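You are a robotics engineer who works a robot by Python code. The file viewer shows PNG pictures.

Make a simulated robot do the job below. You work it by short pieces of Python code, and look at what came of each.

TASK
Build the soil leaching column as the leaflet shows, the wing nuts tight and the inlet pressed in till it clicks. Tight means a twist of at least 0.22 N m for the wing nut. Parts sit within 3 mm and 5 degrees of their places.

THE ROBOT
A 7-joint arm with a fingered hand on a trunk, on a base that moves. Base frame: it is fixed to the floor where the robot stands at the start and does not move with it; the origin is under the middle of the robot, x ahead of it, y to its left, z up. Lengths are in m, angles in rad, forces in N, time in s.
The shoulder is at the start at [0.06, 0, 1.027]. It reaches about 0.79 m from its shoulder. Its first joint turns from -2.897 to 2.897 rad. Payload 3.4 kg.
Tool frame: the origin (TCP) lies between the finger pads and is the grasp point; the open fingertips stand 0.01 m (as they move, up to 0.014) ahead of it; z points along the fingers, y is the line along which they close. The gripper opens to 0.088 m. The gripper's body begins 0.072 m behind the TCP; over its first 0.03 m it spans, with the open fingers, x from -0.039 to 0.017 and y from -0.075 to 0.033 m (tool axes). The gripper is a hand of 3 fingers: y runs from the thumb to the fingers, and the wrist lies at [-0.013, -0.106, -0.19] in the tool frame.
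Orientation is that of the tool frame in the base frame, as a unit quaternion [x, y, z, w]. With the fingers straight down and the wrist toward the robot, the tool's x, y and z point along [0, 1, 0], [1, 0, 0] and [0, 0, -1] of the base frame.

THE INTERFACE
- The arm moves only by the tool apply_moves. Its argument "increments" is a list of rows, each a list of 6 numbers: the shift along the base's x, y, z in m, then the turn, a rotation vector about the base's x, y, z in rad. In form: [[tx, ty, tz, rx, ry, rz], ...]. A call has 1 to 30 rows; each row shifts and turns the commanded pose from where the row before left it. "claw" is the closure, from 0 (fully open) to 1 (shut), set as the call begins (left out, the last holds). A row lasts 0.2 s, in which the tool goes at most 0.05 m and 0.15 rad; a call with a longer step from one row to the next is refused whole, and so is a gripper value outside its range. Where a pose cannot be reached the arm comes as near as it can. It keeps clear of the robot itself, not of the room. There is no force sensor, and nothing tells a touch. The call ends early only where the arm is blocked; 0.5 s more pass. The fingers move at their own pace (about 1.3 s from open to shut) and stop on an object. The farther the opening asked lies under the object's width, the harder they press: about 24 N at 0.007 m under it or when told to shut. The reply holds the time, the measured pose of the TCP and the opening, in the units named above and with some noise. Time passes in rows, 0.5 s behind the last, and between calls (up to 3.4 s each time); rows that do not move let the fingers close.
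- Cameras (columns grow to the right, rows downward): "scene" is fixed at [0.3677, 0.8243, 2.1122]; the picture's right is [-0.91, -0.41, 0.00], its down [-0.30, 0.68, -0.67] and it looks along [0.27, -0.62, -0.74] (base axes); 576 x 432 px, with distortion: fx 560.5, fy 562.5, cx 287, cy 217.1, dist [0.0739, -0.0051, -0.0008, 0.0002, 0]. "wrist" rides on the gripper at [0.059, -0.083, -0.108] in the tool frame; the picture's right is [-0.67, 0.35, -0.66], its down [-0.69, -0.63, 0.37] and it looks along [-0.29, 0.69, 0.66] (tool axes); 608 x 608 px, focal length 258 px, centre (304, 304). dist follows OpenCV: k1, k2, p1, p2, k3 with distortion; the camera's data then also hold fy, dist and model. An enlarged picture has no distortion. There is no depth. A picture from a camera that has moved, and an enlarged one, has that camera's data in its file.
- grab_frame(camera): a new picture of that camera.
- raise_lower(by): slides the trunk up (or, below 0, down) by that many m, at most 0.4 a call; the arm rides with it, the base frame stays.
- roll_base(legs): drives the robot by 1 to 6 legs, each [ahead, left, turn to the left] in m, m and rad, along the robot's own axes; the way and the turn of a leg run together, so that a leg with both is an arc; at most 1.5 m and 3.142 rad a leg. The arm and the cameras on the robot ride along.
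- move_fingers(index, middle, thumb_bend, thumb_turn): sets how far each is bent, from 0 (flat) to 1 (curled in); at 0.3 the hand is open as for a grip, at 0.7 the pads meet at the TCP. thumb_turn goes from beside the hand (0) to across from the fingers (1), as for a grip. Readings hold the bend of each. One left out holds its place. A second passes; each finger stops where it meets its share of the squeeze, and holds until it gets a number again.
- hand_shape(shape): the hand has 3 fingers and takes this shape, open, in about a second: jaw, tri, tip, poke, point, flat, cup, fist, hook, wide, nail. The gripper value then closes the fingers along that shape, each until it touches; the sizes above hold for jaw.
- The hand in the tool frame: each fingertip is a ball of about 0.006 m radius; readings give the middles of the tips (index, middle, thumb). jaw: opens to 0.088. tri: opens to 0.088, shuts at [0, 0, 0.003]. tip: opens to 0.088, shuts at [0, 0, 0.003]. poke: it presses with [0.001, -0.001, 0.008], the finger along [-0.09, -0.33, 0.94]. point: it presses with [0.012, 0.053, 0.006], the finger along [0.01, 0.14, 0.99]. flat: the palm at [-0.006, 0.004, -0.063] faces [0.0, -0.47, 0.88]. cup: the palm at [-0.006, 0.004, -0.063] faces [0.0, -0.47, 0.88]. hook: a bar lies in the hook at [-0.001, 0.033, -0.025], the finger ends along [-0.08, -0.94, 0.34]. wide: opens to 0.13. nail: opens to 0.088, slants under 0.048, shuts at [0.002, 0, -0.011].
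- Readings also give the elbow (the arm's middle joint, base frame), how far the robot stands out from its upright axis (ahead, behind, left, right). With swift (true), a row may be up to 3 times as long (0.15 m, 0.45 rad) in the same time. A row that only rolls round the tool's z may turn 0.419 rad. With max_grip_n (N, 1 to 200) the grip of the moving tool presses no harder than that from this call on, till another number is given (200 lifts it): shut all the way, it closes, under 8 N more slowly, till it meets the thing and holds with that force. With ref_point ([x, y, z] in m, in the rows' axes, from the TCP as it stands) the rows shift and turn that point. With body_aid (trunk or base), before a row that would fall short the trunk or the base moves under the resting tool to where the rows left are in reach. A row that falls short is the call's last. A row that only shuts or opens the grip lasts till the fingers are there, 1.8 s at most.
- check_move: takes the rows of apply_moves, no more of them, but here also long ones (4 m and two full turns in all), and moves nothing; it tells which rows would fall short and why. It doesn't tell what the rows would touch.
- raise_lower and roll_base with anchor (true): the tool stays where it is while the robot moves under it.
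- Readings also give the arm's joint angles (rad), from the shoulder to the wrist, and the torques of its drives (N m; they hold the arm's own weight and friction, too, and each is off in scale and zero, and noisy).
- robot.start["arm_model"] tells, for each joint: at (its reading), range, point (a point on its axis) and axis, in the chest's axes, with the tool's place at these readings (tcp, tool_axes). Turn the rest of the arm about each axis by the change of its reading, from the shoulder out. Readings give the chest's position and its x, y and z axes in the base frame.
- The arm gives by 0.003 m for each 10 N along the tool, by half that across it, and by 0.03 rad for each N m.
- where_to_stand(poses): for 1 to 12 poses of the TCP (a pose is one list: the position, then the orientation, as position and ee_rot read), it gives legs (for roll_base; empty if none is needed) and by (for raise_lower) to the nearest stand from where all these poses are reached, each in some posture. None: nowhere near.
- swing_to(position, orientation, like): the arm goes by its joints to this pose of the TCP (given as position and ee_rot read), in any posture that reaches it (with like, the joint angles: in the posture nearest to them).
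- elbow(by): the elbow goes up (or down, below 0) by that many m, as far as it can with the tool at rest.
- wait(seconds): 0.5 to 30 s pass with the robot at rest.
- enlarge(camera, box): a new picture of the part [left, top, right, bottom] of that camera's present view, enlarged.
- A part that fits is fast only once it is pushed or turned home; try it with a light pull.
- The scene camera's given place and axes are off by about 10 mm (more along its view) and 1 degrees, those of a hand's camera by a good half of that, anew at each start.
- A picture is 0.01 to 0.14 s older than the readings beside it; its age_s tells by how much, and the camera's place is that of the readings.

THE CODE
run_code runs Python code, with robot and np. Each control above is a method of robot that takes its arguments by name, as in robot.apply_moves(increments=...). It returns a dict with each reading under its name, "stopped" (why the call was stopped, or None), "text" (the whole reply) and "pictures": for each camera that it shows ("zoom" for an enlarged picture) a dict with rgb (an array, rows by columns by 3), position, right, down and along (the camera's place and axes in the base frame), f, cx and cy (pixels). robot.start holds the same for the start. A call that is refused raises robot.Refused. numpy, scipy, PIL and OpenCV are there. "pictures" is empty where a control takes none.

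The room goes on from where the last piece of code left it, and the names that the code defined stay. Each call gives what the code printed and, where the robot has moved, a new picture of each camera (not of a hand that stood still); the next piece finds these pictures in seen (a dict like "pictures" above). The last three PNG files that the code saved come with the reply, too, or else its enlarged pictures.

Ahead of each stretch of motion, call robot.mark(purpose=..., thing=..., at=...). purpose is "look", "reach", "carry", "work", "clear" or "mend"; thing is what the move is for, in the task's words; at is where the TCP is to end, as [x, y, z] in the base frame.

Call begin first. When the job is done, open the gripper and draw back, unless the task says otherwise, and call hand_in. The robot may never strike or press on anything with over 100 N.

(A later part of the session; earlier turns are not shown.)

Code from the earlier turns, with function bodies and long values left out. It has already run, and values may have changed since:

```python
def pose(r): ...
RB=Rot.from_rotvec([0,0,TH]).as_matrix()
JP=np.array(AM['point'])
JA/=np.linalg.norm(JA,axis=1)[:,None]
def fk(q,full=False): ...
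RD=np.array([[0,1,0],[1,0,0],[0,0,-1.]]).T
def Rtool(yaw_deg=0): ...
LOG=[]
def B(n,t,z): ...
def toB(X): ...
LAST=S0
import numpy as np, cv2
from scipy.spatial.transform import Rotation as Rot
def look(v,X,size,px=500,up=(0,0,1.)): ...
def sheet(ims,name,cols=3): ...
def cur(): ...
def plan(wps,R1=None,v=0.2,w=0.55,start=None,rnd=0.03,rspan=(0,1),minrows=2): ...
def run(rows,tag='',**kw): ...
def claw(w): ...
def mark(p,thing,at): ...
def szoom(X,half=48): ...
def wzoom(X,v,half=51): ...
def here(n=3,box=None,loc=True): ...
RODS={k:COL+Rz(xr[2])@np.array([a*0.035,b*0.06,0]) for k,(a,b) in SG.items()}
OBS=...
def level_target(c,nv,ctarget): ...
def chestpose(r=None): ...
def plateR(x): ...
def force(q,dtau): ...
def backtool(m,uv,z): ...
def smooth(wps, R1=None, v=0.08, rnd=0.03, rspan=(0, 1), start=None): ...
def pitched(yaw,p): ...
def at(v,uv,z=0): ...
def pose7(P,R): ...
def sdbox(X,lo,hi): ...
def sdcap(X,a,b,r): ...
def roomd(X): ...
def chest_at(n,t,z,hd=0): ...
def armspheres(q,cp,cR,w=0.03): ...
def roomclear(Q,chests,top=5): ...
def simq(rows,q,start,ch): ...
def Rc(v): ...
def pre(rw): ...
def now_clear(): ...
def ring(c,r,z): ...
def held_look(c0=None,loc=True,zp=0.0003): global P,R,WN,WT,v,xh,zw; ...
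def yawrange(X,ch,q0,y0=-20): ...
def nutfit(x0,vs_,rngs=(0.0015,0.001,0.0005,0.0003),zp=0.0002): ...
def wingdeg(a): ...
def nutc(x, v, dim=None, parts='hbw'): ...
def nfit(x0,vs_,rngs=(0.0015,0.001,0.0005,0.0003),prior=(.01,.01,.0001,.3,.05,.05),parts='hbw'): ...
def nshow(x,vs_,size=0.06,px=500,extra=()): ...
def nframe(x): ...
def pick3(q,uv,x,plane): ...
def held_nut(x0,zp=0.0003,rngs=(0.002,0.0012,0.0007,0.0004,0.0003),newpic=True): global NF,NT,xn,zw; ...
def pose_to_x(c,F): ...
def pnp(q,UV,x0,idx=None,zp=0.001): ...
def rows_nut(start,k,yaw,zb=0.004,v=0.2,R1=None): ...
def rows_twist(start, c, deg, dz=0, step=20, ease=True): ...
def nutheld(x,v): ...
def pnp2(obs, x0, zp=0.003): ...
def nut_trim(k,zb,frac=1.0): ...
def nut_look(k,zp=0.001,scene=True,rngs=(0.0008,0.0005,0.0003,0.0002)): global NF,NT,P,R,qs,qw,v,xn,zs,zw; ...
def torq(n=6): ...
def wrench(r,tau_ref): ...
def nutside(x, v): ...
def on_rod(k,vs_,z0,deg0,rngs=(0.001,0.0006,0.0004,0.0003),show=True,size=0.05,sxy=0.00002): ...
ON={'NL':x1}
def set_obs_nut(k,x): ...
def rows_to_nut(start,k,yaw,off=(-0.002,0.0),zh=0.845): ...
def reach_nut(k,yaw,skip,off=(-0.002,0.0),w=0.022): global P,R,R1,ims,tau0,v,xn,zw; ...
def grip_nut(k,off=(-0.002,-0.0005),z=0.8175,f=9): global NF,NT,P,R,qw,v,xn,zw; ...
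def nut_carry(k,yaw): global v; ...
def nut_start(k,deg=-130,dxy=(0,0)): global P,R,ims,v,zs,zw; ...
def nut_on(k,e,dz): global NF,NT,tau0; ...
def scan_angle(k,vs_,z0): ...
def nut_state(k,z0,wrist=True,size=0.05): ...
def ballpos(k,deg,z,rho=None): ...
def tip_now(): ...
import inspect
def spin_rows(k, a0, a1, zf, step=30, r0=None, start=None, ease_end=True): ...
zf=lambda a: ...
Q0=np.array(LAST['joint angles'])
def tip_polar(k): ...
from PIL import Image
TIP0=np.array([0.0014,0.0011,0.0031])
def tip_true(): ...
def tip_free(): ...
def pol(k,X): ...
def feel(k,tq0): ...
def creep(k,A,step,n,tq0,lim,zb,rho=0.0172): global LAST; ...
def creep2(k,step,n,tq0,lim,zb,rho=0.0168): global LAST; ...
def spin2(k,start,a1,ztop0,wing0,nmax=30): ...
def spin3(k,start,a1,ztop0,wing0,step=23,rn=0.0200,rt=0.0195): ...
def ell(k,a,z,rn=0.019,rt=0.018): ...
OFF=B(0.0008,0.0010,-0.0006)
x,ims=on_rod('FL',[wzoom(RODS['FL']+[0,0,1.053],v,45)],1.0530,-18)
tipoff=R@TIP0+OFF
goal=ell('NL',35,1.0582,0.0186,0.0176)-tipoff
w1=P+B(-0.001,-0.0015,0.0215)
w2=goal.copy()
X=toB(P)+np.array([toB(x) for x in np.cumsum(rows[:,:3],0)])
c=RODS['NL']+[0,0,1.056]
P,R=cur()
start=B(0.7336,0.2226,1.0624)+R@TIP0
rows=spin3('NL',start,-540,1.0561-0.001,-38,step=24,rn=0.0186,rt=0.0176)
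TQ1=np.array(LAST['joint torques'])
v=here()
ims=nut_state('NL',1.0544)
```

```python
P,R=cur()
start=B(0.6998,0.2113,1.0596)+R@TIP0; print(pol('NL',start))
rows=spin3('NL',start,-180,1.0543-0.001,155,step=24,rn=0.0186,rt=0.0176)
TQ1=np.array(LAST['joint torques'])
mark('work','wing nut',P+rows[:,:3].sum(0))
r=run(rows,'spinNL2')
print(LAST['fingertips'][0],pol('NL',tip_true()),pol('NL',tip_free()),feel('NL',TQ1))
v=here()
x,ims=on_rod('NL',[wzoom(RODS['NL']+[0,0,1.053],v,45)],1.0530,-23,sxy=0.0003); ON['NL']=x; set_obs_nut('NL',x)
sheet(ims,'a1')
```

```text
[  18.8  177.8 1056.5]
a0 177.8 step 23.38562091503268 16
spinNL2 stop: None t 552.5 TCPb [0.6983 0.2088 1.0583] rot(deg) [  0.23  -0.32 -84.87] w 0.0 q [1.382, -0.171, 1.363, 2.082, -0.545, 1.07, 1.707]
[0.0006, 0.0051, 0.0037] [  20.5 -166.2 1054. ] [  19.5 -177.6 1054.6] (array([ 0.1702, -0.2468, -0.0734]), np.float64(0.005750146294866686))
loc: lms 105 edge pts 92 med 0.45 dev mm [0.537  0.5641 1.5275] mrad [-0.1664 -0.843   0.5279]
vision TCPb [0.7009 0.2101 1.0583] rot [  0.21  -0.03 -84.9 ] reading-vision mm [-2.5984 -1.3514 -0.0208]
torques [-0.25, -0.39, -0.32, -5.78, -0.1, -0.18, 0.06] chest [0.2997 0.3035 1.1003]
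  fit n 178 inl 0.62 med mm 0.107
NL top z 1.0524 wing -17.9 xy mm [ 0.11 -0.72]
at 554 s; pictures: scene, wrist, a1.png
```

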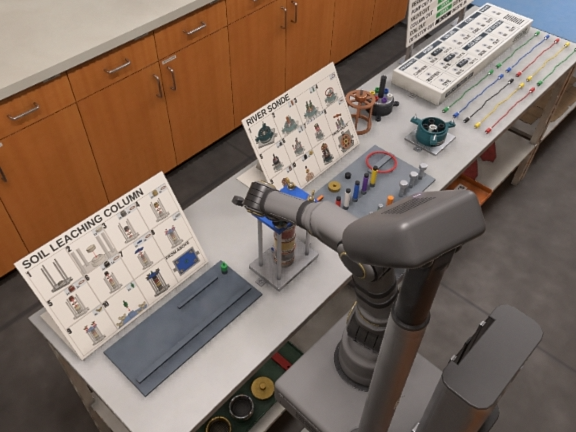

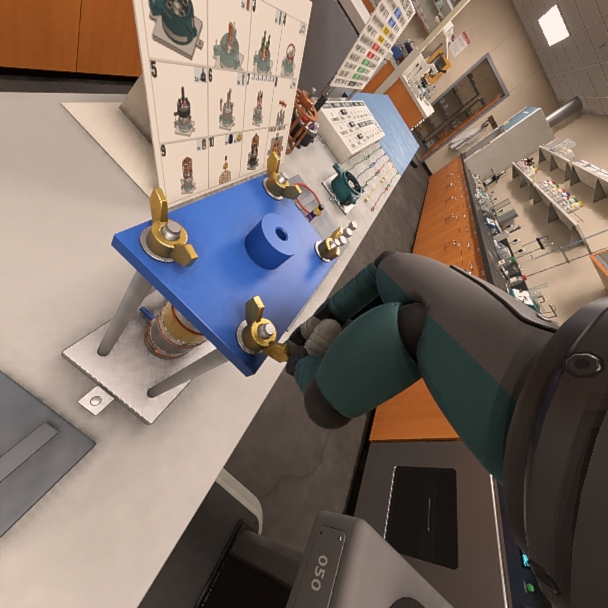

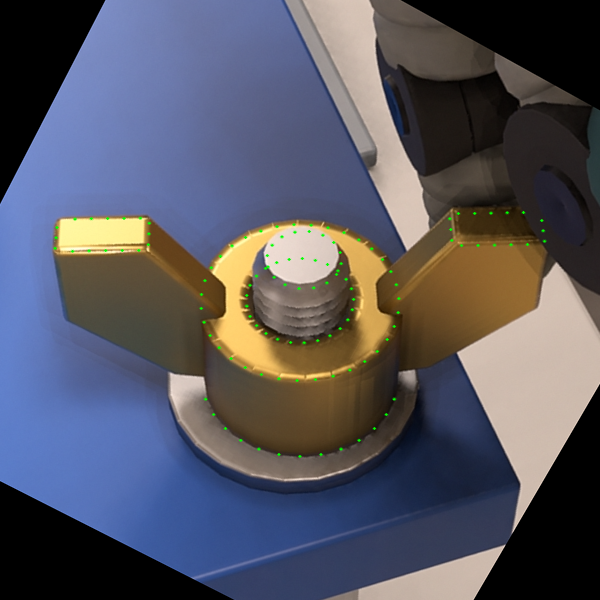

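```python
import types
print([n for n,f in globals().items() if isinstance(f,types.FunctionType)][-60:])
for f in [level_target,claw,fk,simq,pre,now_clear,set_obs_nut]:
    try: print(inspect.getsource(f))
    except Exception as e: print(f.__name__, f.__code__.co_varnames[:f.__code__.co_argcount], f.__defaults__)
for tag,l in LOG[-75:-30]: print(tag,toB(np.array(l['position'])).round(4),l['width'],l['joint torques'],l['joint angles'][4:])
```

```text
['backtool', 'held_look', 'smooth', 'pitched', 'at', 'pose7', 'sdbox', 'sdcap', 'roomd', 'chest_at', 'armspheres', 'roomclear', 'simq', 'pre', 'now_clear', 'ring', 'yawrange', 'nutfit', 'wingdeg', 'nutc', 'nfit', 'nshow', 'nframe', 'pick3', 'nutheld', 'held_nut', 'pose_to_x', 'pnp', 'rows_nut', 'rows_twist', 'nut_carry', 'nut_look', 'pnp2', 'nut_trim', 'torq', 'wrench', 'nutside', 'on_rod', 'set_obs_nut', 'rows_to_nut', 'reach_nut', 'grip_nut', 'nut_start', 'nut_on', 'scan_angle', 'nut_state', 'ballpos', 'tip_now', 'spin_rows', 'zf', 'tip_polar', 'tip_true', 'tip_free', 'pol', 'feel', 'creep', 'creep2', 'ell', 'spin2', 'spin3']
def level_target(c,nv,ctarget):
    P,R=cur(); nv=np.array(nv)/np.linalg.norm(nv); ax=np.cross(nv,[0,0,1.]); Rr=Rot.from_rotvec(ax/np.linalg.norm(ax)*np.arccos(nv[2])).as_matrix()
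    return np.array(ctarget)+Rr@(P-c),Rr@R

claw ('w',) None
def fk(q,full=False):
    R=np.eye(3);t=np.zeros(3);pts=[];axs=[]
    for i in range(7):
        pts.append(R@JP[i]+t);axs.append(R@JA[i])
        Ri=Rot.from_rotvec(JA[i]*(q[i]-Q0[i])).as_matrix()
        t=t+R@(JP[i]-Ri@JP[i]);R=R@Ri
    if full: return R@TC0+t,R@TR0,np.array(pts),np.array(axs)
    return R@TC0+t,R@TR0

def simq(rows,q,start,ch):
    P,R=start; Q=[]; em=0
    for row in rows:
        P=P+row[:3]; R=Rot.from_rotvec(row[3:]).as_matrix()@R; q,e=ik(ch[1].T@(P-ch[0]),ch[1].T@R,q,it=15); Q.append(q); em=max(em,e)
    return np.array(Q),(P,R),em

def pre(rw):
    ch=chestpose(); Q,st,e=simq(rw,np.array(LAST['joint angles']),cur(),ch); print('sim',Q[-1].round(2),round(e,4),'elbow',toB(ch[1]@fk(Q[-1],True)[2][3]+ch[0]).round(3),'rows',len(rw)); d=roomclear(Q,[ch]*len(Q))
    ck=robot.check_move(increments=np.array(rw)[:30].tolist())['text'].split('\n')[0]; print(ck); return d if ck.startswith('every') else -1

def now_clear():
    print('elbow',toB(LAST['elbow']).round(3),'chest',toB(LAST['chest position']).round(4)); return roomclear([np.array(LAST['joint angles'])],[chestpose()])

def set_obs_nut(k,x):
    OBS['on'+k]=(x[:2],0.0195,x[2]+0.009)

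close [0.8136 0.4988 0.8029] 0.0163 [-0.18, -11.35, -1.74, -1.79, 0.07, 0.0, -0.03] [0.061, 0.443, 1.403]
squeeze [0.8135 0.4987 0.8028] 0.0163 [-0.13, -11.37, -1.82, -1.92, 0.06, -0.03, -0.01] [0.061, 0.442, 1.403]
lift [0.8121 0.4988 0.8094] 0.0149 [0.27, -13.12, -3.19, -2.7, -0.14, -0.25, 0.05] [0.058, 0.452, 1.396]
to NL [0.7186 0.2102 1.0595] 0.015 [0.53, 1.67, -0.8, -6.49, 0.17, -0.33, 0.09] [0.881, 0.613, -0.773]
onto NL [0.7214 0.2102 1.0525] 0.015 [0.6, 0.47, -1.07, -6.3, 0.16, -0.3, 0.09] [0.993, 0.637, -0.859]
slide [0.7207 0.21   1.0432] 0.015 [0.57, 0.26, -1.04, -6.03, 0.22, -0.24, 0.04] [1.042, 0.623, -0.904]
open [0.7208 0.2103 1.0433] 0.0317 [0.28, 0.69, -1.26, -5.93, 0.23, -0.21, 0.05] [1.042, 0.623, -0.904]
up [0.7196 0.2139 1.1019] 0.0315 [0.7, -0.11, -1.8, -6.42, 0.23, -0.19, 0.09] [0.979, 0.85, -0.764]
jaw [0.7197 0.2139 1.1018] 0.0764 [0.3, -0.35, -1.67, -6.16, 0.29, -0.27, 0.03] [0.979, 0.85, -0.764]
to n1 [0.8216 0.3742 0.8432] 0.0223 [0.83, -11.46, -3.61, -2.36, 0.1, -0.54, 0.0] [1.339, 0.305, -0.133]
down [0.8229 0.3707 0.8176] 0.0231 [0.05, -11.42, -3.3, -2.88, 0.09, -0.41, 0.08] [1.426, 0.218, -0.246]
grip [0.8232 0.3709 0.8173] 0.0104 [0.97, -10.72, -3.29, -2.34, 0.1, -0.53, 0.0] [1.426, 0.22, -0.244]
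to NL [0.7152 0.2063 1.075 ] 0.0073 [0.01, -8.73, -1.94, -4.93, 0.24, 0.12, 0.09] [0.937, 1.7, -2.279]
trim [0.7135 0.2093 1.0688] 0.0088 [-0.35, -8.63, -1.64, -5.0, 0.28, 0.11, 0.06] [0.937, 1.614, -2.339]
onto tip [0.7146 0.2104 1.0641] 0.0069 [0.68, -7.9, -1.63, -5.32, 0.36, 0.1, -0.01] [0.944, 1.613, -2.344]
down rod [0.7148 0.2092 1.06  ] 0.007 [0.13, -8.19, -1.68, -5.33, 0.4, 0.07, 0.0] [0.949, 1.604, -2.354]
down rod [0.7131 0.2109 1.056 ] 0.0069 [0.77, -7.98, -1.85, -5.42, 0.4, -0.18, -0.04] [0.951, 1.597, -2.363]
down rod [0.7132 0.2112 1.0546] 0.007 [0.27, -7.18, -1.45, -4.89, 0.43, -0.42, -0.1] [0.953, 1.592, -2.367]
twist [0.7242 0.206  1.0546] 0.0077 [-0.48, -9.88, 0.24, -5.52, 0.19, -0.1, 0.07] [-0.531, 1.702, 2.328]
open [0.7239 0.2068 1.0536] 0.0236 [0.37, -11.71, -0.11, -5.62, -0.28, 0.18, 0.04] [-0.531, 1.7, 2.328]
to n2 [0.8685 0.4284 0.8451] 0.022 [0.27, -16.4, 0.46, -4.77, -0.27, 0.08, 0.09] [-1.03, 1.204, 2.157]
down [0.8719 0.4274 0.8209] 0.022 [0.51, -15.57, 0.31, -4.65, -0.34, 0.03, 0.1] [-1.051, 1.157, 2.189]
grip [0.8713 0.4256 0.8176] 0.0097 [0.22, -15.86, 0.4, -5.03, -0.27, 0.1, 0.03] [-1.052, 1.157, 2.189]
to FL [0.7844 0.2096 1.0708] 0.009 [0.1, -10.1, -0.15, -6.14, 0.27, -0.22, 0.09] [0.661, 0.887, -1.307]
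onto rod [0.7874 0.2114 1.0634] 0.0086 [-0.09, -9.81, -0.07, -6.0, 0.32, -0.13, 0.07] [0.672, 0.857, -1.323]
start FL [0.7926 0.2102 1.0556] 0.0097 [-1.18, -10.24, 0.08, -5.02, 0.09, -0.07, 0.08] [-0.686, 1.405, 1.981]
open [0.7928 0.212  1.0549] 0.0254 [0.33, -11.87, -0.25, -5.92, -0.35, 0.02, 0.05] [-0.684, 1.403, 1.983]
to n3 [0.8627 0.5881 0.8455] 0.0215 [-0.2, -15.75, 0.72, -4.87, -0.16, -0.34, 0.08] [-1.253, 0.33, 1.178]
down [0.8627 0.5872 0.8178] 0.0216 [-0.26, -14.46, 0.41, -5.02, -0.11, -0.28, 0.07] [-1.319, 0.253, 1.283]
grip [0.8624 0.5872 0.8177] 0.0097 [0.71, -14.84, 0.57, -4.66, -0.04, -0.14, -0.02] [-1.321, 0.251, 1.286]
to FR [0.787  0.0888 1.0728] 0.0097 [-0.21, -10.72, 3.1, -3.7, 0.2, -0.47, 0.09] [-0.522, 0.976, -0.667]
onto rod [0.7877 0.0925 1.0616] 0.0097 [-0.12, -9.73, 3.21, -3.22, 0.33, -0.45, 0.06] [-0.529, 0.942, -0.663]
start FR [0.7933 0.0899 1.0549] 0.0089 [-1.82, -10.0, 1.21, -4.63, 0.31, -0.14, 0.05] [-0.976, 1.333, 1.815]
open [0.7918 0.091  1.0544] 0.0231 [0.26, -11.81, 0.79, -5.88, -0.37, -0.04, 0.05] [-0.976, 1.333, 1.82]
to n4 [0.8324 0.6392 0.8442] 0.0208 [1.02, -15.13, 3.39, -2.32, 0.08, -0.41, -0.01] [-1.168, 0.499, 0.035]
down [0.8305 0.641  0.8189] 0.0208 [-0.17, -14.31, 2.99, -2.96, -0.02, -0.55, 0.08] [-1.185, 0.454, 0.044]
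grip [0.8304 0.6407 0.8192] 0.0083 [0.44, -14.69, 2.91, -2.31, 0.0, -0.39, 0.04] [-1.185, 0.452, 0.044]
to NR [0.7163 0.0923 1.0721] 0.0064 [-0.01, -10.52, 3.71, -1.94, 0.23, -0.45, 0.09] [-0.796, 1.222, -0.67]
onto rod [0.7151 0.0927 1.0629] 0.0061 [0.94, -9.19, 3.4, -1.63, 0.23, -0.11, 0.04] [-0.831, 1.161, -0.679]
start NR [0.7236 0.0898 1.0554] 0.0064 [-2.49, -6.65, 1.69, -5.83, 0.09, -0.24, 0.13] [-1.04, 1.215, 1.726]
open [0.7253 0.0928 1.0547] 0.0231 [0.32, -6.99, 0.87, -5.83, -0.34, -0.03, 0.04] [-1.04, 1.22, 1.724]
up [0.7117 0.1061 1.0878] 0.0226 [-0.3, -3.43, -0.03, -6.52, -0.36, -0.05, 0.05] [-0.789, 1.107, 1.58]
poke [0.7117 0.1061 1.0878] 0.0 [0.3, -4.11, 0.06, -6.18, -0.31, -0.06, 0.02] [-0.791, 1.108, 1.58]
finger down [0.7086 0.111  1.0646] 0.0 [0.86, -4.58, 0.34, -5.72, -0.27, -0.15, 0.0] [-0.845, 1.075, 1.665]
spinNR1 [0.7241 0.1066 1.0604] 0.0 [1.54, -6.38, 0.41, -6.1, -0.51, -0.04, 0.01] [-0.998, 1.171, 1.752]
at 554 s; pictures: none, as the robot has not moved
```

```python
print([ (w_,round(claw(w_),3)) for w_ in (0.088,0.04,0.03,0.022,0.01,0.0)])
print(OBS.keys())
```

```text
[(0.088, 0.0), (0.04, 0.545), (0.03, 0.659), (0.022, 0.75), (0.01, 0.886), (0.0, 1.0)]
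dict_keys(['stack', 'inlet', 'sonde', 'stud1', 'stud2', 'stud3', 'head', 'post', 'cage', 'box0', 'box1', 'box2', 'box3', 'box4', 'box5', 'box6', 'box7', 'box8', 'pl0', 'pl1', 'pl2', 'pl3', 'pl4', 'pl5', 'bar0', 'bar1', 'bar2', 'bar3', 'bar4', 'bar5', 'bar6', 'bar7', 'bar8', 'bar9', 'bar10', 'bar11', 'bar12', 'bar13', 'bar14', 'bar15', 'bar16', 'bar17', 'bar18', 'bar19', 'bar20', 'bar21', 'bar22', 'bar23', 'bar24', 'bar25', 'bar26', 'bar27', 'bar28', 'bar29', 'bar30', 'bar31', 'bar32', 'bar33', 'inlet2', 'onNL', 'onFL', 'onFR', 'onNR'])
at 554 s; pictures: none, as the robot has not moved
```

```python
def linkframes(q):
    R=np.eye(3);t=np.zeros(3);Rs=[];pts=[];axs=[]
    for i in range(7):
        pts.append(R@JP[i]+t);axs.append(R@JA[i])
        Ri=Rot.from_rotvec(JA[i]*(q[i]-Q0[i])).as_matrix()
        t=t+R@(JP[i]-Ri@JP[i]);R=R@Ri; Rs.append(R)
    return np.array(pts),np.array(axs),Rs
def gfeat(q):
    pts,axs,Rs=linkframes(q); Z=np.array([0,0,9.81]); Fm=np.zeros((7,28))
    for j in range(7):
        for i in range(j,7):
            Fm[j,4*i]=np.cross(axs[j],pts[i]-pts[j])@Z
            for a in range(3): Fm[j,4*i+1+a]=np.cross(axs[j],Rs[i][:,a])@Z*0.1
    return Fm
LL=[(t_,l) for t_,l in LOG if 'joint angles' in l and 'joint torques' in l]
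Qs=np.array([l['joint angles'] for _,l in LL]); Ts=np.array([l['joint torques'] for _,l in LL]); print(len(Qs))
G=np.array([gfeat(q) for q in Qs])
dq=np.r_[np.zeros((1,7)),np.diff(Qs,axis=0)]; S=np.tanh(dq/0.006)
GM=[]
for j in range(7):
    A_=np.c_[G[:,j],np.ones(len(Qs)),S[:,j]]; w_=np.ones(len(Qs))
    for it in range(15):
        c_=np.linalg.solve((A_*w_[:,None]).T@A_+np.eye(30)*1e-2,(A_*w_[:,None]).T@Ts[:,j]); e=Ts[:,j]-A_@c_; s=1.48*np.median(np.abs(e)); w_=1/(1+(e/(2*s))**2)
    GM.append(c_); print(j,'sd',s.round(3),'off',c_[-2].round(2),'fric',c_[-1].round(3))
GM=np.array(GM)
def tres(l,sg=None):
    g=gfeat(np.array(l['joint angles'])); return np.array(l['joint torques'])-((g*GM[:,:28]).sum(1)+GM[:,28]+(0 if sg is None else GM[:,29]*sg))
for i in range(len(LL)-36,len(LL)):
    t_,l=LL[i]; print(t_,tres(l,S[i]).round(2),force(l['joint angles'],tres(l,S[i])).round(1))
```

```text
236
0 sd 0.574 off 0.2 fric 0.051
1 sd 0.664 off -0.61 fric 0.146
2 sd 0.459 off -0.62 fric 0.081
3 sd 0.763 off -2.12 fric 0.18
4 sd 0.11 off 0.05 fric 0.032
5 sd 0.169 off -0.25 fric -0.032
6 sd 0.043 off 0.04 fric 0.012
start NR [-2.64  0.6   1.92 -0.25  0.37 -0.05  0.08] [ 0.2 -4.   0.3]
open [ 0.16  0.07  1.    0.02 -0.09  0.15  0.  ] [ 0.8 -1.   0. ]
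up [-0.55  0.82  1.01 -0.36 -0.23  0.15  0.02] [-0.3 -1.2  0.7]
poke [ 0.12 -0.01  1.18  0.15 -0.13  0.18 -0.02] [ 0.9 -1.2  0.4]
finger down [ 0.71 -0.33  1.42  0.27 -0.05  0.02 -0.06] [ 0.8 -1.5 -0.1]
spinNR1 [ 1.39 -0.58  0.78 -0.1  -0.25  0.14 -0.04] [ 1.1 -0.1 -0.9]
spinNR2 [ 1.71 -0.6   0.45  0.84 -0.15  0.38 -0.08] [2.3 0.4 0.2]
creep [ 0.88 -0.23  0.63  0.29 -0.16  0.47 -0.05] [ 2.2 -0.1  0.1]
creep [ 0.8  -0.3   0.93  0.53 -0.05  0.21 -0.05] [ 1.5 -0.8  0.2]
creep [-0.68  0.45  1.18  0.7   0.17  0.26 -0.04] [ 1.1 -1.9  1.4]
creep [-0.39  0.37  1.24  0.32  0.12  0.26 -0.08] [ 1.  -1.8  0.9]
creep [-0.72 -0.5   1.88  0.37  0.26 -0.   -0.07] [ 1.1 -3.  -0.3]
creep [-0.5  -0.15  1.72  0.72  0.21  0.13 -0.09] [ 1.2 -2.7  0.6]
creep [-0.86 -0.06  1.67  0.81  0.26  0.06 -0.03] [ 0.8 -2.8  0.8]
creep [-0.52 -0.13  1.73  0.47  0.19 -0.06 -0.05] [ 0.3 -2.7  0.3]
creep [-2.18  1.02  1.88  0.25  0.31 -0.05 -0.02] [-1.  -3.6  1.5]
creep [-2.58  1.19  2.08  0.82  0.38 -0.24  0.04] [-1.8 -4.2  2.2]
creep [-2.43  0.86  1.96 -0.06  0.2  -0.21  0.07] [-1.5 -3.7  0.9]
creep [-2.18 -0.24  2.31 -0.4   0.24 -0.51  0.1 ] [-1.3 -4.2 -1.1]
creep [-1.84 -0.2   2.59 -0.54  0.25 -0.75  0.07] [-2.2 -4.6 -1.3]
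creep [-2.98  0.84  2.25 -1.19  0.13 -0.78  0.16] [-3.7 -4.5 -0.7]
toFR [ 0.01 -0.07  0.89  0.6  -0.06  0.06  0.04] [ 0.9 -0.7  0.5]
spinFR [-2.68 -0.05  2.39 -0.01  0.16 -1.    0.1 ] [-2.3 -5.3 -0.8]
out [ 0.12 -0.07  0.73  0.12 -0.14 -0.02  0.03] [ 0.2 -0.7 -0.1]
creep [-1.36  0.1   1.29 -0.37 -0.11 -0.21  0.01] [-0.3 -2.3 -0.6]
creep [-1.16  0.07  1.35 -0.44 -0.13 -0.34  0.08] [-0.8 -2.4 -0.7]
creep [-1.15 -0.97  1.45 -0.6  -0.08 -0.26  0.07] [ 0.4 -2.6 -2.4]
spinFR2 [-0.01  0.52  0.84 -0.48 -0.08  0.1  -0.03] [ 0.1 -1.   0.1]
spinFR3 [ 2.27 -1.43  0.48  0.13 -0.37  0.23  0.06] [ 1.6  1.  -1.7]
spinFR4 [-1.56 -0.15  1.46  0.07  0.2   0.08 -0.07] [ 1.4 -2.6 -0.3]
toFL [-0.3  -0.22  0.74  0.2  -0.13  0.01  0.04] [ 0.7 -0.7 -0.2]
spinFL1 [ 0.82 -1.25  0.91 -0.34  0.06  0.2  -0.07] [ 1.9 -0.5 -2.3]
spinFL2 [-1.36  0.05  1.56  0.    0.24 -0.17 -0.01] [ 1.  -2.9 -0.1]
toNL [-0.63  0.41  0.84 -0.22 -0.22 -0.03  0.06] [-0.  -1.1  0.3]
spinNL1 [-0.33  0.87  1.81  0.3  -0.06  0.1   0.03] [-0.2 -3.   1.6]
spinNL2 [-0.4   0.47  2.06  0.69  0.03  0.02  0.  ] [ 0.2 -3.3  1.6]
at 554 s; pictures: none, as the robot has not moved
```

```python
def twist_now(k,base):
    F=force(LAST['joint angles'],tres(LAST)-base); d=(toB(tip_true())-toB(RODS[k]))[:2]; r_=np.linalg.norm(d); a=np.arctan2(d[1],d[0]); wa=a-np.arcsin(min(1,0.0062/r_))
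    nrm=np.array([-np.sin(wa),np.cos(wa)]); cpt=d-0.0045*nrm
    return F,cpt[0]*F[1]-cpt[1]*F[0],np.degrees(wa),F[:2]@nrm
def tighten(k,base,steps,lim,zb=1.056,rho=0.0172,**kw):
    global LAST
    for st in steps:
        p=pol(k,tip_true())
        X=ballpos(k,p[1]-st,p[2]/1000+np.clip(0.5*(zb-p[2]/1000),-0.001,0.001),p[0]/1000+np.clip(0.6*(rho-p[0]/1000),-0.002,0.002))
        d=X-tip_true()
        r=robot.apply_moves(increments=[list(d)+[0,0,0]],**kw); kw={}
        LAST=r; LOG.append(('tight',{k_:v_ for k_,v_ in r.items() if k_ not in('pictures','text')}))
        F,T,wa,Fn=twist_now(k,base)
        print('tip',pol(k,tip_true()),r['fingertips'][0],r['bend'][0],'wing %.0f'%wa,'F',F.round(1),'Fn %.1f T %.3f'%(Fn,T),r['stopped'],r['time_s'])
        if T>lim or r['stopped'] or np.linalg.norm(F)>30: break
OFF=B(0.0018,0.0008,-0.0002)
BASE=tres(LOG[-1][1])*0.5+tres([l for t_,l in LOG if t_=='toNL'][-1])*0.5; print(BASE.round(2))
mark('work','wing nut',ballpos('NL',60,1.059,0.0172))
tighten('NL',BASE,[20,18,15,15,15,15,12],0.16)
c=RODS['NL']+[0,0,1.054]
v=here()
Image.fromarray(np.hstack([look(szoom(c,24),c,0.06,700)['rgb'],look(wzoom(c,v,55),c,0.06,700)['rgb']])).save('a1.png')
```

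```text
[-0.51  0.44  1.45  0.37 -0.1   0.01  0.03]
tip [  19.   164.5 1056.6] [0.0022, 0.0011, 0.0026] 0.71 wing 145 F [-0.3 -2.  -0.3] Fn 1.8 T 0.034 None 554.4
tip [  17.6  152.6 1055.5] [0.0016, 0.0027, 0.0025] 0.71 wing 132 F [-1.  -2.2 -2.2] Fn 2.2 T 0.038 None 555.1
tip [  27.8  110.9 1059.9] [0.0033, -0.0061, 0.0] 0.74 wing 98 F [-2.   5.2  0.9] Fn 1.3 T 0.026 None 556.9
tip [  26.9  105.6 1058.8] [0.0027, -0.0069, 0.0002] 0.73 wing 92 F [-6.7  4.6 -6.5] Fn 6.5 T 0.161 None 557.7
loc: lms 109 edge pts 96 med 0.29 dev mm [1.5938 1.442  0.0728] mrad [1.4575 1.1317 0.3557]
vision TCPb [0.711  0.2296 1.0592] rot [  0.08  -0.13 -84.73] reading-vision mm [-2.0497 -1.9957  0.0036]
torques [6.31, 0.67, -3.12, -7.78, -1.9, -1.92, 0.51] chest [0.2961 0.3062 1.1007]
at 558 s; pictures: scene, wrist, a1.png
```

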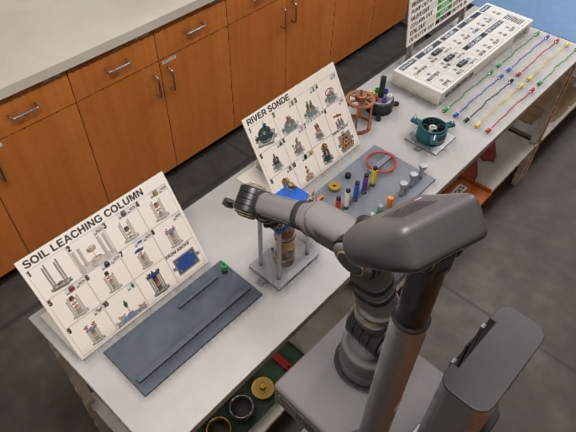

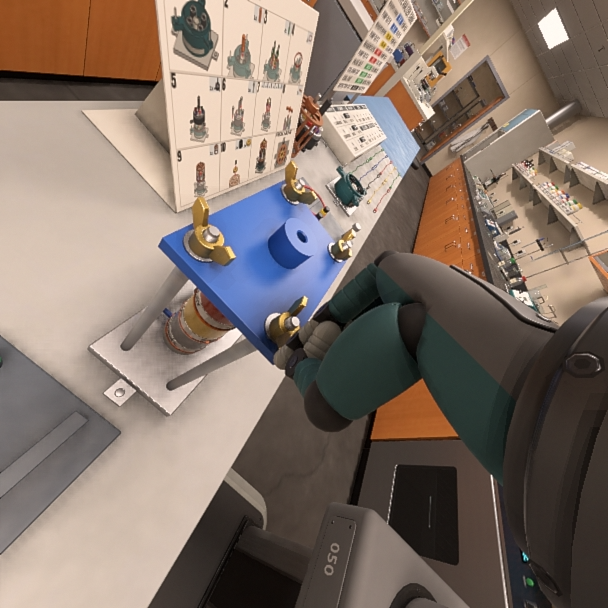

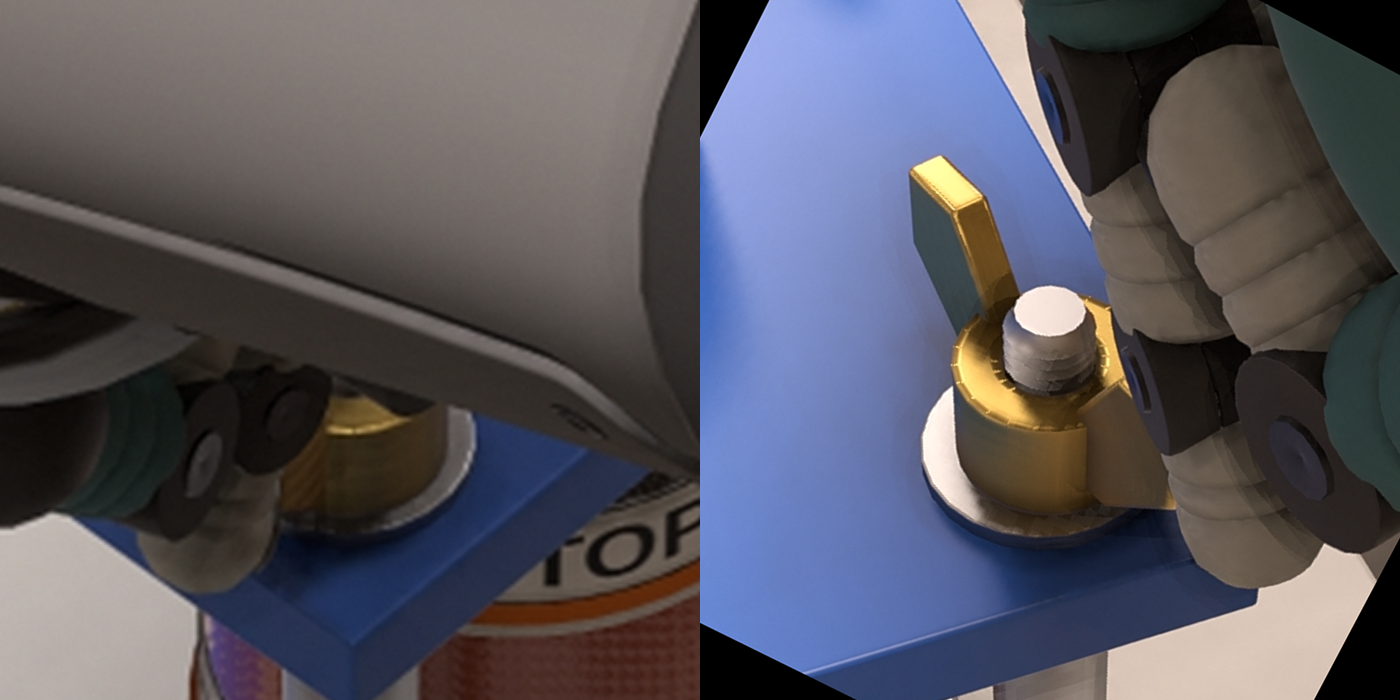

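```python
for t_,l in LOG[-6:]:
    print(t_,l['time_s'],toB(np.array(l['position'])).round(4),l['joint angles'],l['joint torques'],tres(l).round(2),toB(np.array(l['elbow'])).round(3),toB(np.array(l['chest position'])).round(4),l["joints allow a turn about the tool's z of"])
print(LAST['text'][-600:])
x,ims=on_rod('NL',[wzoom(RODS['NL']+[0,0,1.053],v,45)],1.0528,-74,sxy=0.0003)
sheet(ims,'a1')
print(robot.start['arm_model'])
```

```text
spinNL1 547.8 [0.6984 0.2105 1.0595] [1.398, -0.188, 1.375, 2.079, -0.527, 1.07, 1.691] [-0.08, -0.06, -0.48, -6.11, -0.12, -0.08, 0.06] [-0.28  0.72  1.89  0.48 -0.03  0.13  0.02] [0.389 0.35  1.358] [0.2983 0.3055 1.1002] [0.0, -4.189]
spinNL2 552.5 [0.6983 0.2088 1.0583] [1.382, -0.171, 1.363, 2.082, -0.545, 1.07, 1.707] [-0.25, -0.39, -0.32, -5.78, -0.1, -0.18, 0.06] [-0.45  0.61  1.98  0.77 -0.01  0.02  0.02] [0.387 0.344 1.358] [0.2997 0.3035 1.1003] [2.094, -4.189]
tight 554.4 [0.6977 0.2148 1.0594] [1.361, -0.185, 1.356, 2.084, -0.529, 1.077, 1.709] [-0.85, -0.15, -0.06, -6.66, 0.05, -0.29, 0.07] [-1.05  0.77  2.3  -0.08  0.14 -0.09  0.03] [0.386 0.349 1.356] [0.2996 0.3033 1.1004] [2.094, -4.189]
tight 555.1 [0.7008 0.2195 1.0582] [1.395, -0.162, 1.412, 2.07, -0.548, 1.096, 1.737] [-1.15, -0.23, -0.07, -7.69, -0.09, -0.62, 0.15] [-1.35  0.53  2.21 -1.13  0.01 -0.43  0.11] [0.385 0.345 1.357] [0.2992 0.3034 1.1004] [2.094, -4.189]
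tight 556.9 [0.7057 0.2284 1.0601] [1.482, -0.154, 1.518, 2.049, -0.552, 1.108, 1.751] [3.49, 0.53, -2.87, -5.22, -1.24, -0.15, 0.24] [ 3.29  0.68 -0.62  1.33 -1.13  0.03  0.2 ] [0.39  0.341 1.358] [0.2971 0.3054 1.1013] [2.094, 0.0]
tight 557.7 [0.709  0.2276 1.0592] [1.663, -0.15, 1.698, 2.025, -0.555, 1.112, 1.752] [6.31, 0.67, -3.12, -7.78, -1.9, -1.92, 0.51] [ 6.11 -0.32 -0.92 -1.25 -1.77 -1.74  0.47] [0.398 0.34  1.358] [0.2961 0.3062 1.1007] [2.094, 0.0]
end: [0.73, 0.93, 1.0, 1.0]
fingertips: [[0.0027, -0.0069, 0.0002], [-0.0073, -0.0029, -0.0392], [0.005, -0.0043, -0.0345]]
joint angles: [1.663, -0.15, 1.698, 2.025, -0.555, 1.112, 1.752]
joint torques: [6.31, 0.67, -3.12, -7.78, -1.9, -1.92, 0.51]
elbow: [0.4839, 0.2006, 1.358]
joints allow a turn about the tool's z of: [2.094, 0.0]
trunk travel left (down, up): [-0.574, 0.016]
robot x, y, heading: [0.3797, 0.1945, -0.337]
stands out: [0.476, 0.261, 0.268, 0.275]
chest position: [0.3762, 0.1998, 1.1007]
chest axes: [[0.9438, -0.3305, 0.0031], [0.3305, 0.9438, -0.0029], [-0.002, 0.0037, 1.0]]
  fit n 159 inl 0.58 med mm 0.12
NL top z 1.0530 wing -73.9 xy mm [-0.35  0.08]
{'at': [-0.20228, -0.08988, -0.03124, 1.37916, -0.11188, 1.21545, 0.17453], 'range': [[-2.86234, 2.86234], [-1.46608, 2.05949], [-2.56563, 2.56563], [0.03491, 2.56563], [-2.86234, 2.86234], [-2.00713, 2.00713], [-3.00197, 3.00197]], 'point': [[0.0604, -0.0005, -0.1532], [0.0605, -0.0006, 0.0003], [0.0537, -0.0021, 0.0781], [0.0713, 0.0003, 0.2627], [0.1561, 0.0148, 0.3232], [0.3561, 0.0491, 0.3818], [0.3982, 0.0491, 0.3259]], 'axis': [[-0.0005, 0.0006, -1.0], [-0.2009, 0.9796, 0.0007], [-0.0875, -0.0186, 0.996], [-0.1703, 0.9854, 0.0035], [0.9469, 0.1626, 0.2775], [-0.1388, 0.9849, -0.1037], [0.6014, 0.0006, -0.7989]], 'slides': [False, False, False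, False, False, False, False], 'tcp': [0.4619, 0.0619, 0.192], 'tool_axes': [[-0.0001, 1.0, 0.0007], [1.0, 0.0001, -0.0005], [-0.0005, 0.0007, -1.0]]}
at 558 s; pictures: a1.png
```

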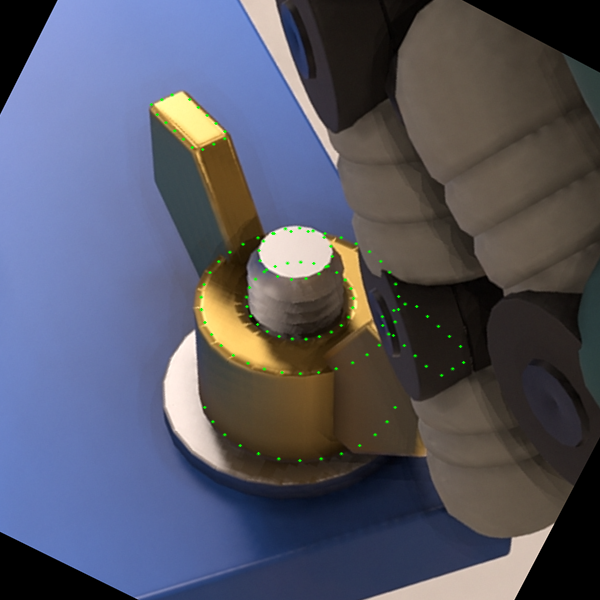

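```python
ON['NL']=x; set_obs_nut('NL',x)
def smin(q):
    c,R_,pts,axs=fk(np.array(q),True); J=np.c_[np.cross(axs,c-pts),axs*0.2].T; return np.linalg.svd(J,compute_uv=False)[-1]
def grip_pose(k,yaw,z,off=(-0.002,-0.0005)):
    R1=Rtool(yaw); return np.r_[RODS[k][:2],z]-R1@[off[0],off[1],0],R1
P,R=cur(); ch=chestpose(); q=np.array(LAST['joint angles']); print(smin(q))
st=(P,R)
for kk,y0 in [('NL',1),('FR',50),('NR',2),('FL',50)]:
    g,R1=grip_pose(kk,y0,1.053)
    rw=plan([np.r_[st[0][:2],1.085],g+[0,0,0.032],g],R1,v=0.1,w=0.7,start=st,rnd=0.01,rspan=(0.15,0.85))
    Q,st,e=simq(rw,q,st,ch); q=Q[-1]; print(kk,len(rw),q.round(2),'smin path %.4f end %.4f'%(min(smin(a) for a in Q),smin(q)),e)
    rw=rows_twist(st,np.r_[RODS[kk][:2],1.053],-(y0+40),step=8.4); Q,st,e=simq(rw,q,st,ch); q=Q[-1]; print('  twist',q.round(2),np.array([smin(a) for a in Q]).round(3),e)
for t_,l in LOG[-75:]:
    if t_ in('twist','down rod','start NR','start FL','start FR','spinNR1','spinFR2'): print(t_,l['joint angles'],smin(l['joint angles']).round(4))
```

```text
0.0697424787470228
NL 18 [ 1.8  -0.09  1.1   2.57 -0.38  0.4   0.84] smin path 0.0346 end 0.0515 0.20207191094994112
  twist [ 2.48 -0.18  1.93  2.57 -0.87  0.43  2.1 ] [0.051 0.053 0.055 0.057 0.058 0.058] 0.25281480348217833
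FR 19 [ 2.35  0.8   1.36  1.87 -0.1   1.18 -0.23] smin path 0.0482 end 0.0695 0.20419222257395475
  twist [ 1.66  0.43  0.86  2.43 -0.88  0.35  1.87] [0.071 0.074 0.076 0.075 0.072 0.066 0.059 0.053 0.048 0.045 0.045 0.046] 4.762492026015255e-16
NR 10 [2.01 0.3  0.94 2.57 0.   0.58 0.25] smin path 0.0469 end 0.0641 0.00856117488772217
  twist [ 1.93  0.16  1.09  2.57 -1.01  0.31  1.89] [0.059 0.049 0.041 0.037 0.037 0.039] 0.08754842335089194
FL 19 [ 1.89  0.55  1.06  2.25  0.06  1.   -0.2 ] smin path 0.0394 end 0.0848 0.08297960979684153
  twist [ 1.34  0.31  0.88  2.57 -1.28  0.46  2.46] [0.085 0.083 0.077 0.068 0.058 0.049 0.042 0.038 0.038 0.041 0.047 0.05 ] 0.0280248700675805
down rod [-0.393, 0.428, -1.098, 1.763, 0.949, 1.604, -2.354] 0.0488
down rod [-0.393, 0.429, -1.096, 1.773, 0.951, 1.597, -2.363] 0.0494
down rod [-0.391, 0.433, -1.093, 1.777, 0.953, 1.592, -2.367] 0.0495
twist [0.166, 0.415, 0.199, 1.545, -0.531, 1.702, 2.328] 0.0331
start FL [0.033, 0.408, 0.113, 1.534, -0.686, 1.405, 1.981] 0.027
start FR [0.696, 0.503, 0.637, 1.503, -0.976, 1.333, 1.815] 0.0415
start NR [1.264, 0.325, 1.14, 1.878, -1.04, 1.215, 1.726] 0.0709
spinNR1 [1.367, 0.284, 1.253, 1.92, -0.998, 1.171, 1.752] 0.0739
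spinFR2 [1.124, 0.494, 1.094, 1.707, -1.145, 1.283, 1.759] 0.0612
at 558 s; pictures: none, as the robot has not moved
```

```python
P,R=cur()
print(toB(ch[0]),ch[1].round(3))
for kk,y0 in [('NL',1),('NL',-20),('NR',2),('FR',50),('FL',50)]:
    g,R1=grip_pose(kk,y0,1.053)
    rw=plan([np.r_[P[:2],1.085],g+[0,0,0.032],g],R1,v=0.15,w=0.7,start=(P,R),rnd=0.01,rspan=(0.15,0.85))
    tw=rows_twist((g,R1),np.r_[RODS[kk][:2],1.053],-(y0+50),step=20)
    print(kk,y0,len(rw),len(tw),robot.check_move(increments=np.r_[rw,tw][:30].tolist())['text'][:400]); 
    wr=g+R1@np.array([-0.013,-0.106,-0.19]); sh=ch[0]+ch[1]@np.array([0.0605,0,0]); print('   wrist dist',np.linalg.norm(wr-sh).round(3))
for t_,l in LOG[-75:]:
    if t_ in('twist','down rod','start NR','start FL','start FR','spinNR1'): print(t_,toB(np.array(l['chest position'])).round(3),Rot.from_matrix(RB.T@pose(l)[1]@RD.T).as_rotvec(degrees=True).round(0))
```

```text
[0.2961 0.3062 1.1007] [[ 0.944  0.33  -0.002]
 [-0.33   0.944  0.004]
 [ 0.003 -0.003  1.   ]]
NL 1 18 4 every row is in reach
fingertips at the last pose, as now bent (base frame): [[0.752, -0.02, 1.051], [0.743, -0.028, 1.09], [0.755, -0.022, 1.085]]
   wrist dist 0.314
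NL -20 14 3 every row is in reach
fingertips at the last pose, as now bent (base frame): [[0.752, -0.02, 1.051], [0.743, -0.028, 1.09], [0.755, -0.022, 1.085]]
   wrist dist 0.305
NR 2 18 4 every row is in reach
fingertips at the last pose, as now bent (base frame): [[0.715, -0.134, 1.051], [0.706, -0.142, 1.09], [0.718, -0.136, 1.085]]
   wrist dist 0.374
FR 50 26 6 every row is in reach
fingertips at the last pose, as now bent (base frame): [[0.777, -0.155, 1.051], [0.774, -0.167, 1.09], [0.781, -0.156, 1.085]]
   wrist dist 0.502
FL 50 26 6 every row is in reach
fingertips at the last pose, as now bent (base frame): [[0.814, -0.042, 1.051], [0.811, -0.053, 1.09], [0.818, -0.042, 1.085]]
   wrist dist 0.44
down rod [0.3   0.303 1.101] [-3. -3. 80.]
down rod [0.3   0.303 1.101] [-3. -3. 80.]
down rod [0.3   0.305 1.101] [-2. -3. 80.]
twist [0.299 0.303 1.1  ] [  -4.    4. -130.]
start FL [0.3   0.303 1.1  ] [   0.   -1. -100.]
start FR [0.301 0.304 1.102] [  0.  -0. -95.]
start NR [0.299 0.304 1.1  ] [ -3.   2. -85.]
spinNR1 [0.3   0.305 1.1  ] [  0.   0. -85.]
at 558 s; pictures: scene, wrist
```

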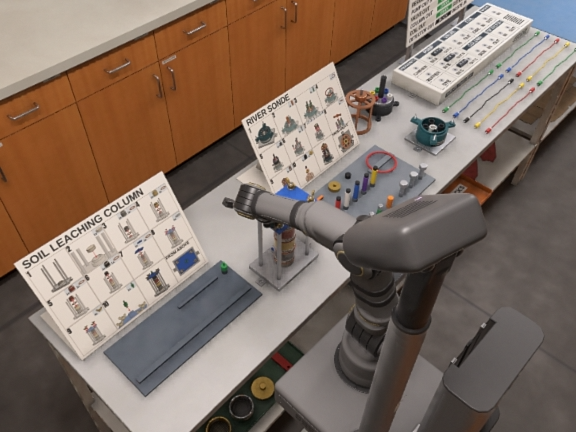

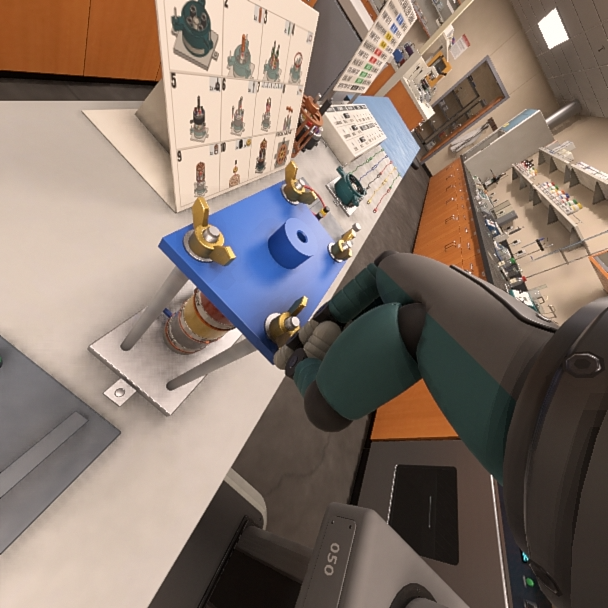

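```python
Q0=np.array(robot.start['arm_model']['at'])
mine={'A','S','G','X','st','q','ch','start','g','c','e','ell','BASE','OFF','pol','feel','Ts','Qs','LL','GM','ZB','TIP0','Rv','Vw','im','TQ0','TQ1','TQ2','a0','a1','ac','zf','rows','dq','w1','w2','goal','tipoff','dP','tipv','big','vz','th','uv','col','rr','z','vv','kk','A_','w_','c_','s','j','i','it','y0','rw','tw','wr','sh','Q','x','a','im_','ims2','creep','smin','grip_pose','tighten','tres','gfeat','linkframes','f','tag','l','t_'}
import dis
def gl(code):
    out={i.argval for i in dis.get_instructions(code) if i.opname=='LOAD_GLOBAL'}
    for c__ in code.co_consts:
        if isinstance(c__,types.CodeType): out|=gl(c__)
    return out
for n,f in list(globals().items()):
    if isinstance(f,types.FunctionType) and f.__globals__ is globals():
        hit=gl(f.__code__)&mine
        if hit: print(n,hit)
cfk=fk(np.array(LAST['joint angles']),True); ch=chestpose(); print(toB(ch[1]@cfk[0]+ch[0]),toB(cur()[0]))
G=np.array([gfeat(q) for q in Qs]); GM=[]
for j in range(7):
    A_=np.c_[G[:,j],np.ones(len(Qs)),S[:,j]]; w_=np.ones(len(Qs))
    for it in range(15):
        c_=np.linalg.solve((A_*w_[:,None]).T@A_+np.eye(30)*1e-2,(A_*w_[:,None]).T@Ts[:,j]); e=Ts[:,j]-A_@c_; s=1.48*np.median(np.abs(e)); w_=1/(1+(e/(2*s))**2)
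    GM.append(c_); print(j,'sd',s.round(3),'off',c_[-2].round(2),'fric',c_[-1].round(3))
GM=np.array(GM)
for t_,l in LOG[-40:]:
    print(t_,tres(l).round(2),force(l['joint angles'],tres(l)).round(1))
```

```text
reach_ring {'x'}
pick_ring {'x'}
ring_to_col {'x', 'f'}
put_ring {'x'}
pick_seg {'x', 'f'}
seg_look {'x', 'f'}
seg_put {'x'}
zf {'ac'}
tip_true {'OFF'}
tip_free {'TIP0', 'OFF'}
creep {'pol', 'feel'}
creep2 {'pol', 'feel'}
spin2 {'ell', 'pol'}
spin3 {'ell', 'pol'}
gfeat {'linkframes'}
tres {'gfeat', 'GM'}
twist_now {'tres'}
tighten {'pol'}
[0.7099 0.2269 1.0591] [0.711  0.2296 1.0592]
0 sd 0.573 off 0.2 fric 0.051
1 sd 0.581 off -0.52 fric 0.175
2 sd 0.158 off -0.27 fric 0.034
3 sd 0.383 off 0.38 fric 0.088
4 sd 0.079 off 0.01 fric 0.023
5 sd 0.081 off -0.59 fric -0.003
6 sd 0.041 off -0.03 fric 0.014
start NR [-2.69  0.33  0.78 -0.13  0.4  -0.17  0.1 ] [-0.7 -2.5 -0. ]
open [ 0.12  0.04 -0.06 -0.14 -0.03  0.04  0.01] [ 0.   0.3 -0.1]
up [-0.5   0.47 -0.13 -0.36 -0.07  0.11  0.01] [-0.1  0.3 -0. ]
poke [ 0.1  -0.21 -0.04 -0.02 -0.02  0.1  -0.02] [ 0.6 -0.2 -0.6]
finger down [ 0.66 -0.37  0.14  0.26  0.01 -0.02 -0.04] [ 0.4 -0.3 -0.3]
spinNR1 [ 1.34 -0.53 -0.43 -0.35 -0.22  0.06 -0.03] [ 0.2  1.4 -1. ]
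spinNR2 [ 1.76 -0.57 -0.75  0.56 -0.13  0.36 -0.09] [ 2.2  1.  -0.4]
creep [ 0.93 -0.5  -0.46  0.33 -0.08  0.44 -0.06] [ 2.4  0.1 -1.1]
creep [ 0.85 -0.59 -0.12  0.58  0.04  0.19 -0.06] [ 1.7 -0.5 -0.7]
creep [-0.63  0.15  0.11  0.75  0.26  0.23 -0.05] [ 1.4 -1.5  0.4]
creep [-0.34  0.06  0.16  0.37  0.2   0.23 -0.09] [ 1.3 -1.3 -0.2]
creep [-0.67 -0.83  0.79  0.41  0.35 -0.04 -0.08] [ 1.1 -3.  -1.8]
creep [-0.45 -0.49  0.62  0.74  0.31  0.1  -0.1 ] [ 1.5 -2.7 -0.9]
creep [-0.81 -0.41  0.55  0.82  0.36  0.02 -0.04] [ 1.1 -2.6 -0.3]
creep [-0.47 -0.48  0.6   0.47  0.29 -0.1  -0.06] [ 0.4 -2.2 -0.5]
creep [-2.22  0.68  0.72  0.23  0.41 -0.12 -0.01] [-0.6 -2.4  1. ]
creep [-2.62  0.89  0.91  0.78  0.46 -0.29  0.05] [-1.3 -2.7  2.6]
creep [-2.48  0.62  0.78 -0.25  0.29 -0.3   0.08] [-1.6 -2.   0.5]
creep [-2.23 -0.34  1.07 -0.69  0.31 -0.61  0.11] [-2.2 -2.5 -1.3]
creep [-1.89 -0.23  1.32 -0.84  0.3  -0.85  0.08] [-3.4 -2.3 -0.8]
creep [-3.03  0.8   0.98 -1.37  0.18 -0.87  0.17] [-4.7 -1.1  0.6]
toFR [-0.04  0.29 -0.16  0.34 -0.06 -0.01  0.05] [-0.1  0.2  0.9]
spinFR [-2.73  0.13  1.38 -0.26  0.23 -1.1   0.1 ] [-4.6 -2.2  0.7]
out [ 0.17 -0.11 -0.19  0.21 -0.06 -0.03  0.04] [0.  0.3 0.2]
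creep [-1.41  0.36  0.24 -0.63 -0.08 -0.28  0.02] [-1.9  0.   0.3]
creep [-1.21  0.37  0.3  -0.71 -0.11 -0.41  0.09] [-2.6  0.2  0.5]
creep [-1.2  -0.63  0.41 -0.88 -0.07 -0.33  0.07] [-1.6 -0.4 -1.6]
spinFR2 [ 0.04  0.47 -0.08 -0.43 -0.02  0.09 -0.04] [-0.3  0.6  0.4]
spinFR3 [ 2.22 -0.93 -0.48 -0.3  -0.37  0.14  0.05] [ 0.7  1.8 -1.5]
spinFR4 [-1.51 -0.2   0.53  0.14  0.27  0.07 -0.06] [ 0.7 -2.  -0.8]
toFL [-0.35  0.17 -0.13  0.25 -0.04 -0.03  0.05] [-0.1  0.1  0.6]
spinFL1 [ 0.77 -0.78 -0.06 -0.33  0.07  0.16 -0.06] [ 0.8  0.3 -1.7]
spinFL2 [-1.31  0.08  0.66  0.49  0.34 -0.12  0.  ] [ 0.6 -2.2  0.2]
toNL [-0.58  0.34 -0.21  0.2  -0.09  0.01  0.05] [-0.2  0.3  0.9]
spinNL1 [-0.28  0.58  0.51 -0.3   0.16  0.04  0.02] [ 0.1 -1.4 -0.2]
spinNL2 [-0.45  0.48  0.61  0.04  0.18 -0.06  0.02] [-0.2 -1.4  0.8]
tight [-1.05  0.64  0.92 -0.86  0.33 -0.17  0.03] [-0.6 -2.9 -0.8]
tight [-1.35  0.41  0.83 -1.88  0.19 -0.51  0.11] [-2.2 -2.8 -2.5]
tight [ 3.29  0.55 -1.98  0.6  -0.96 -0.04  0.2 ] [-2.6  7.5  3.8]
tight [ 6.11 -0.48 -2.24 -1.97 -1.62 -1.82  0.47] [-12.1  11.3   4.6]
at 558 s; pictures: none, as the robot has not moved
```

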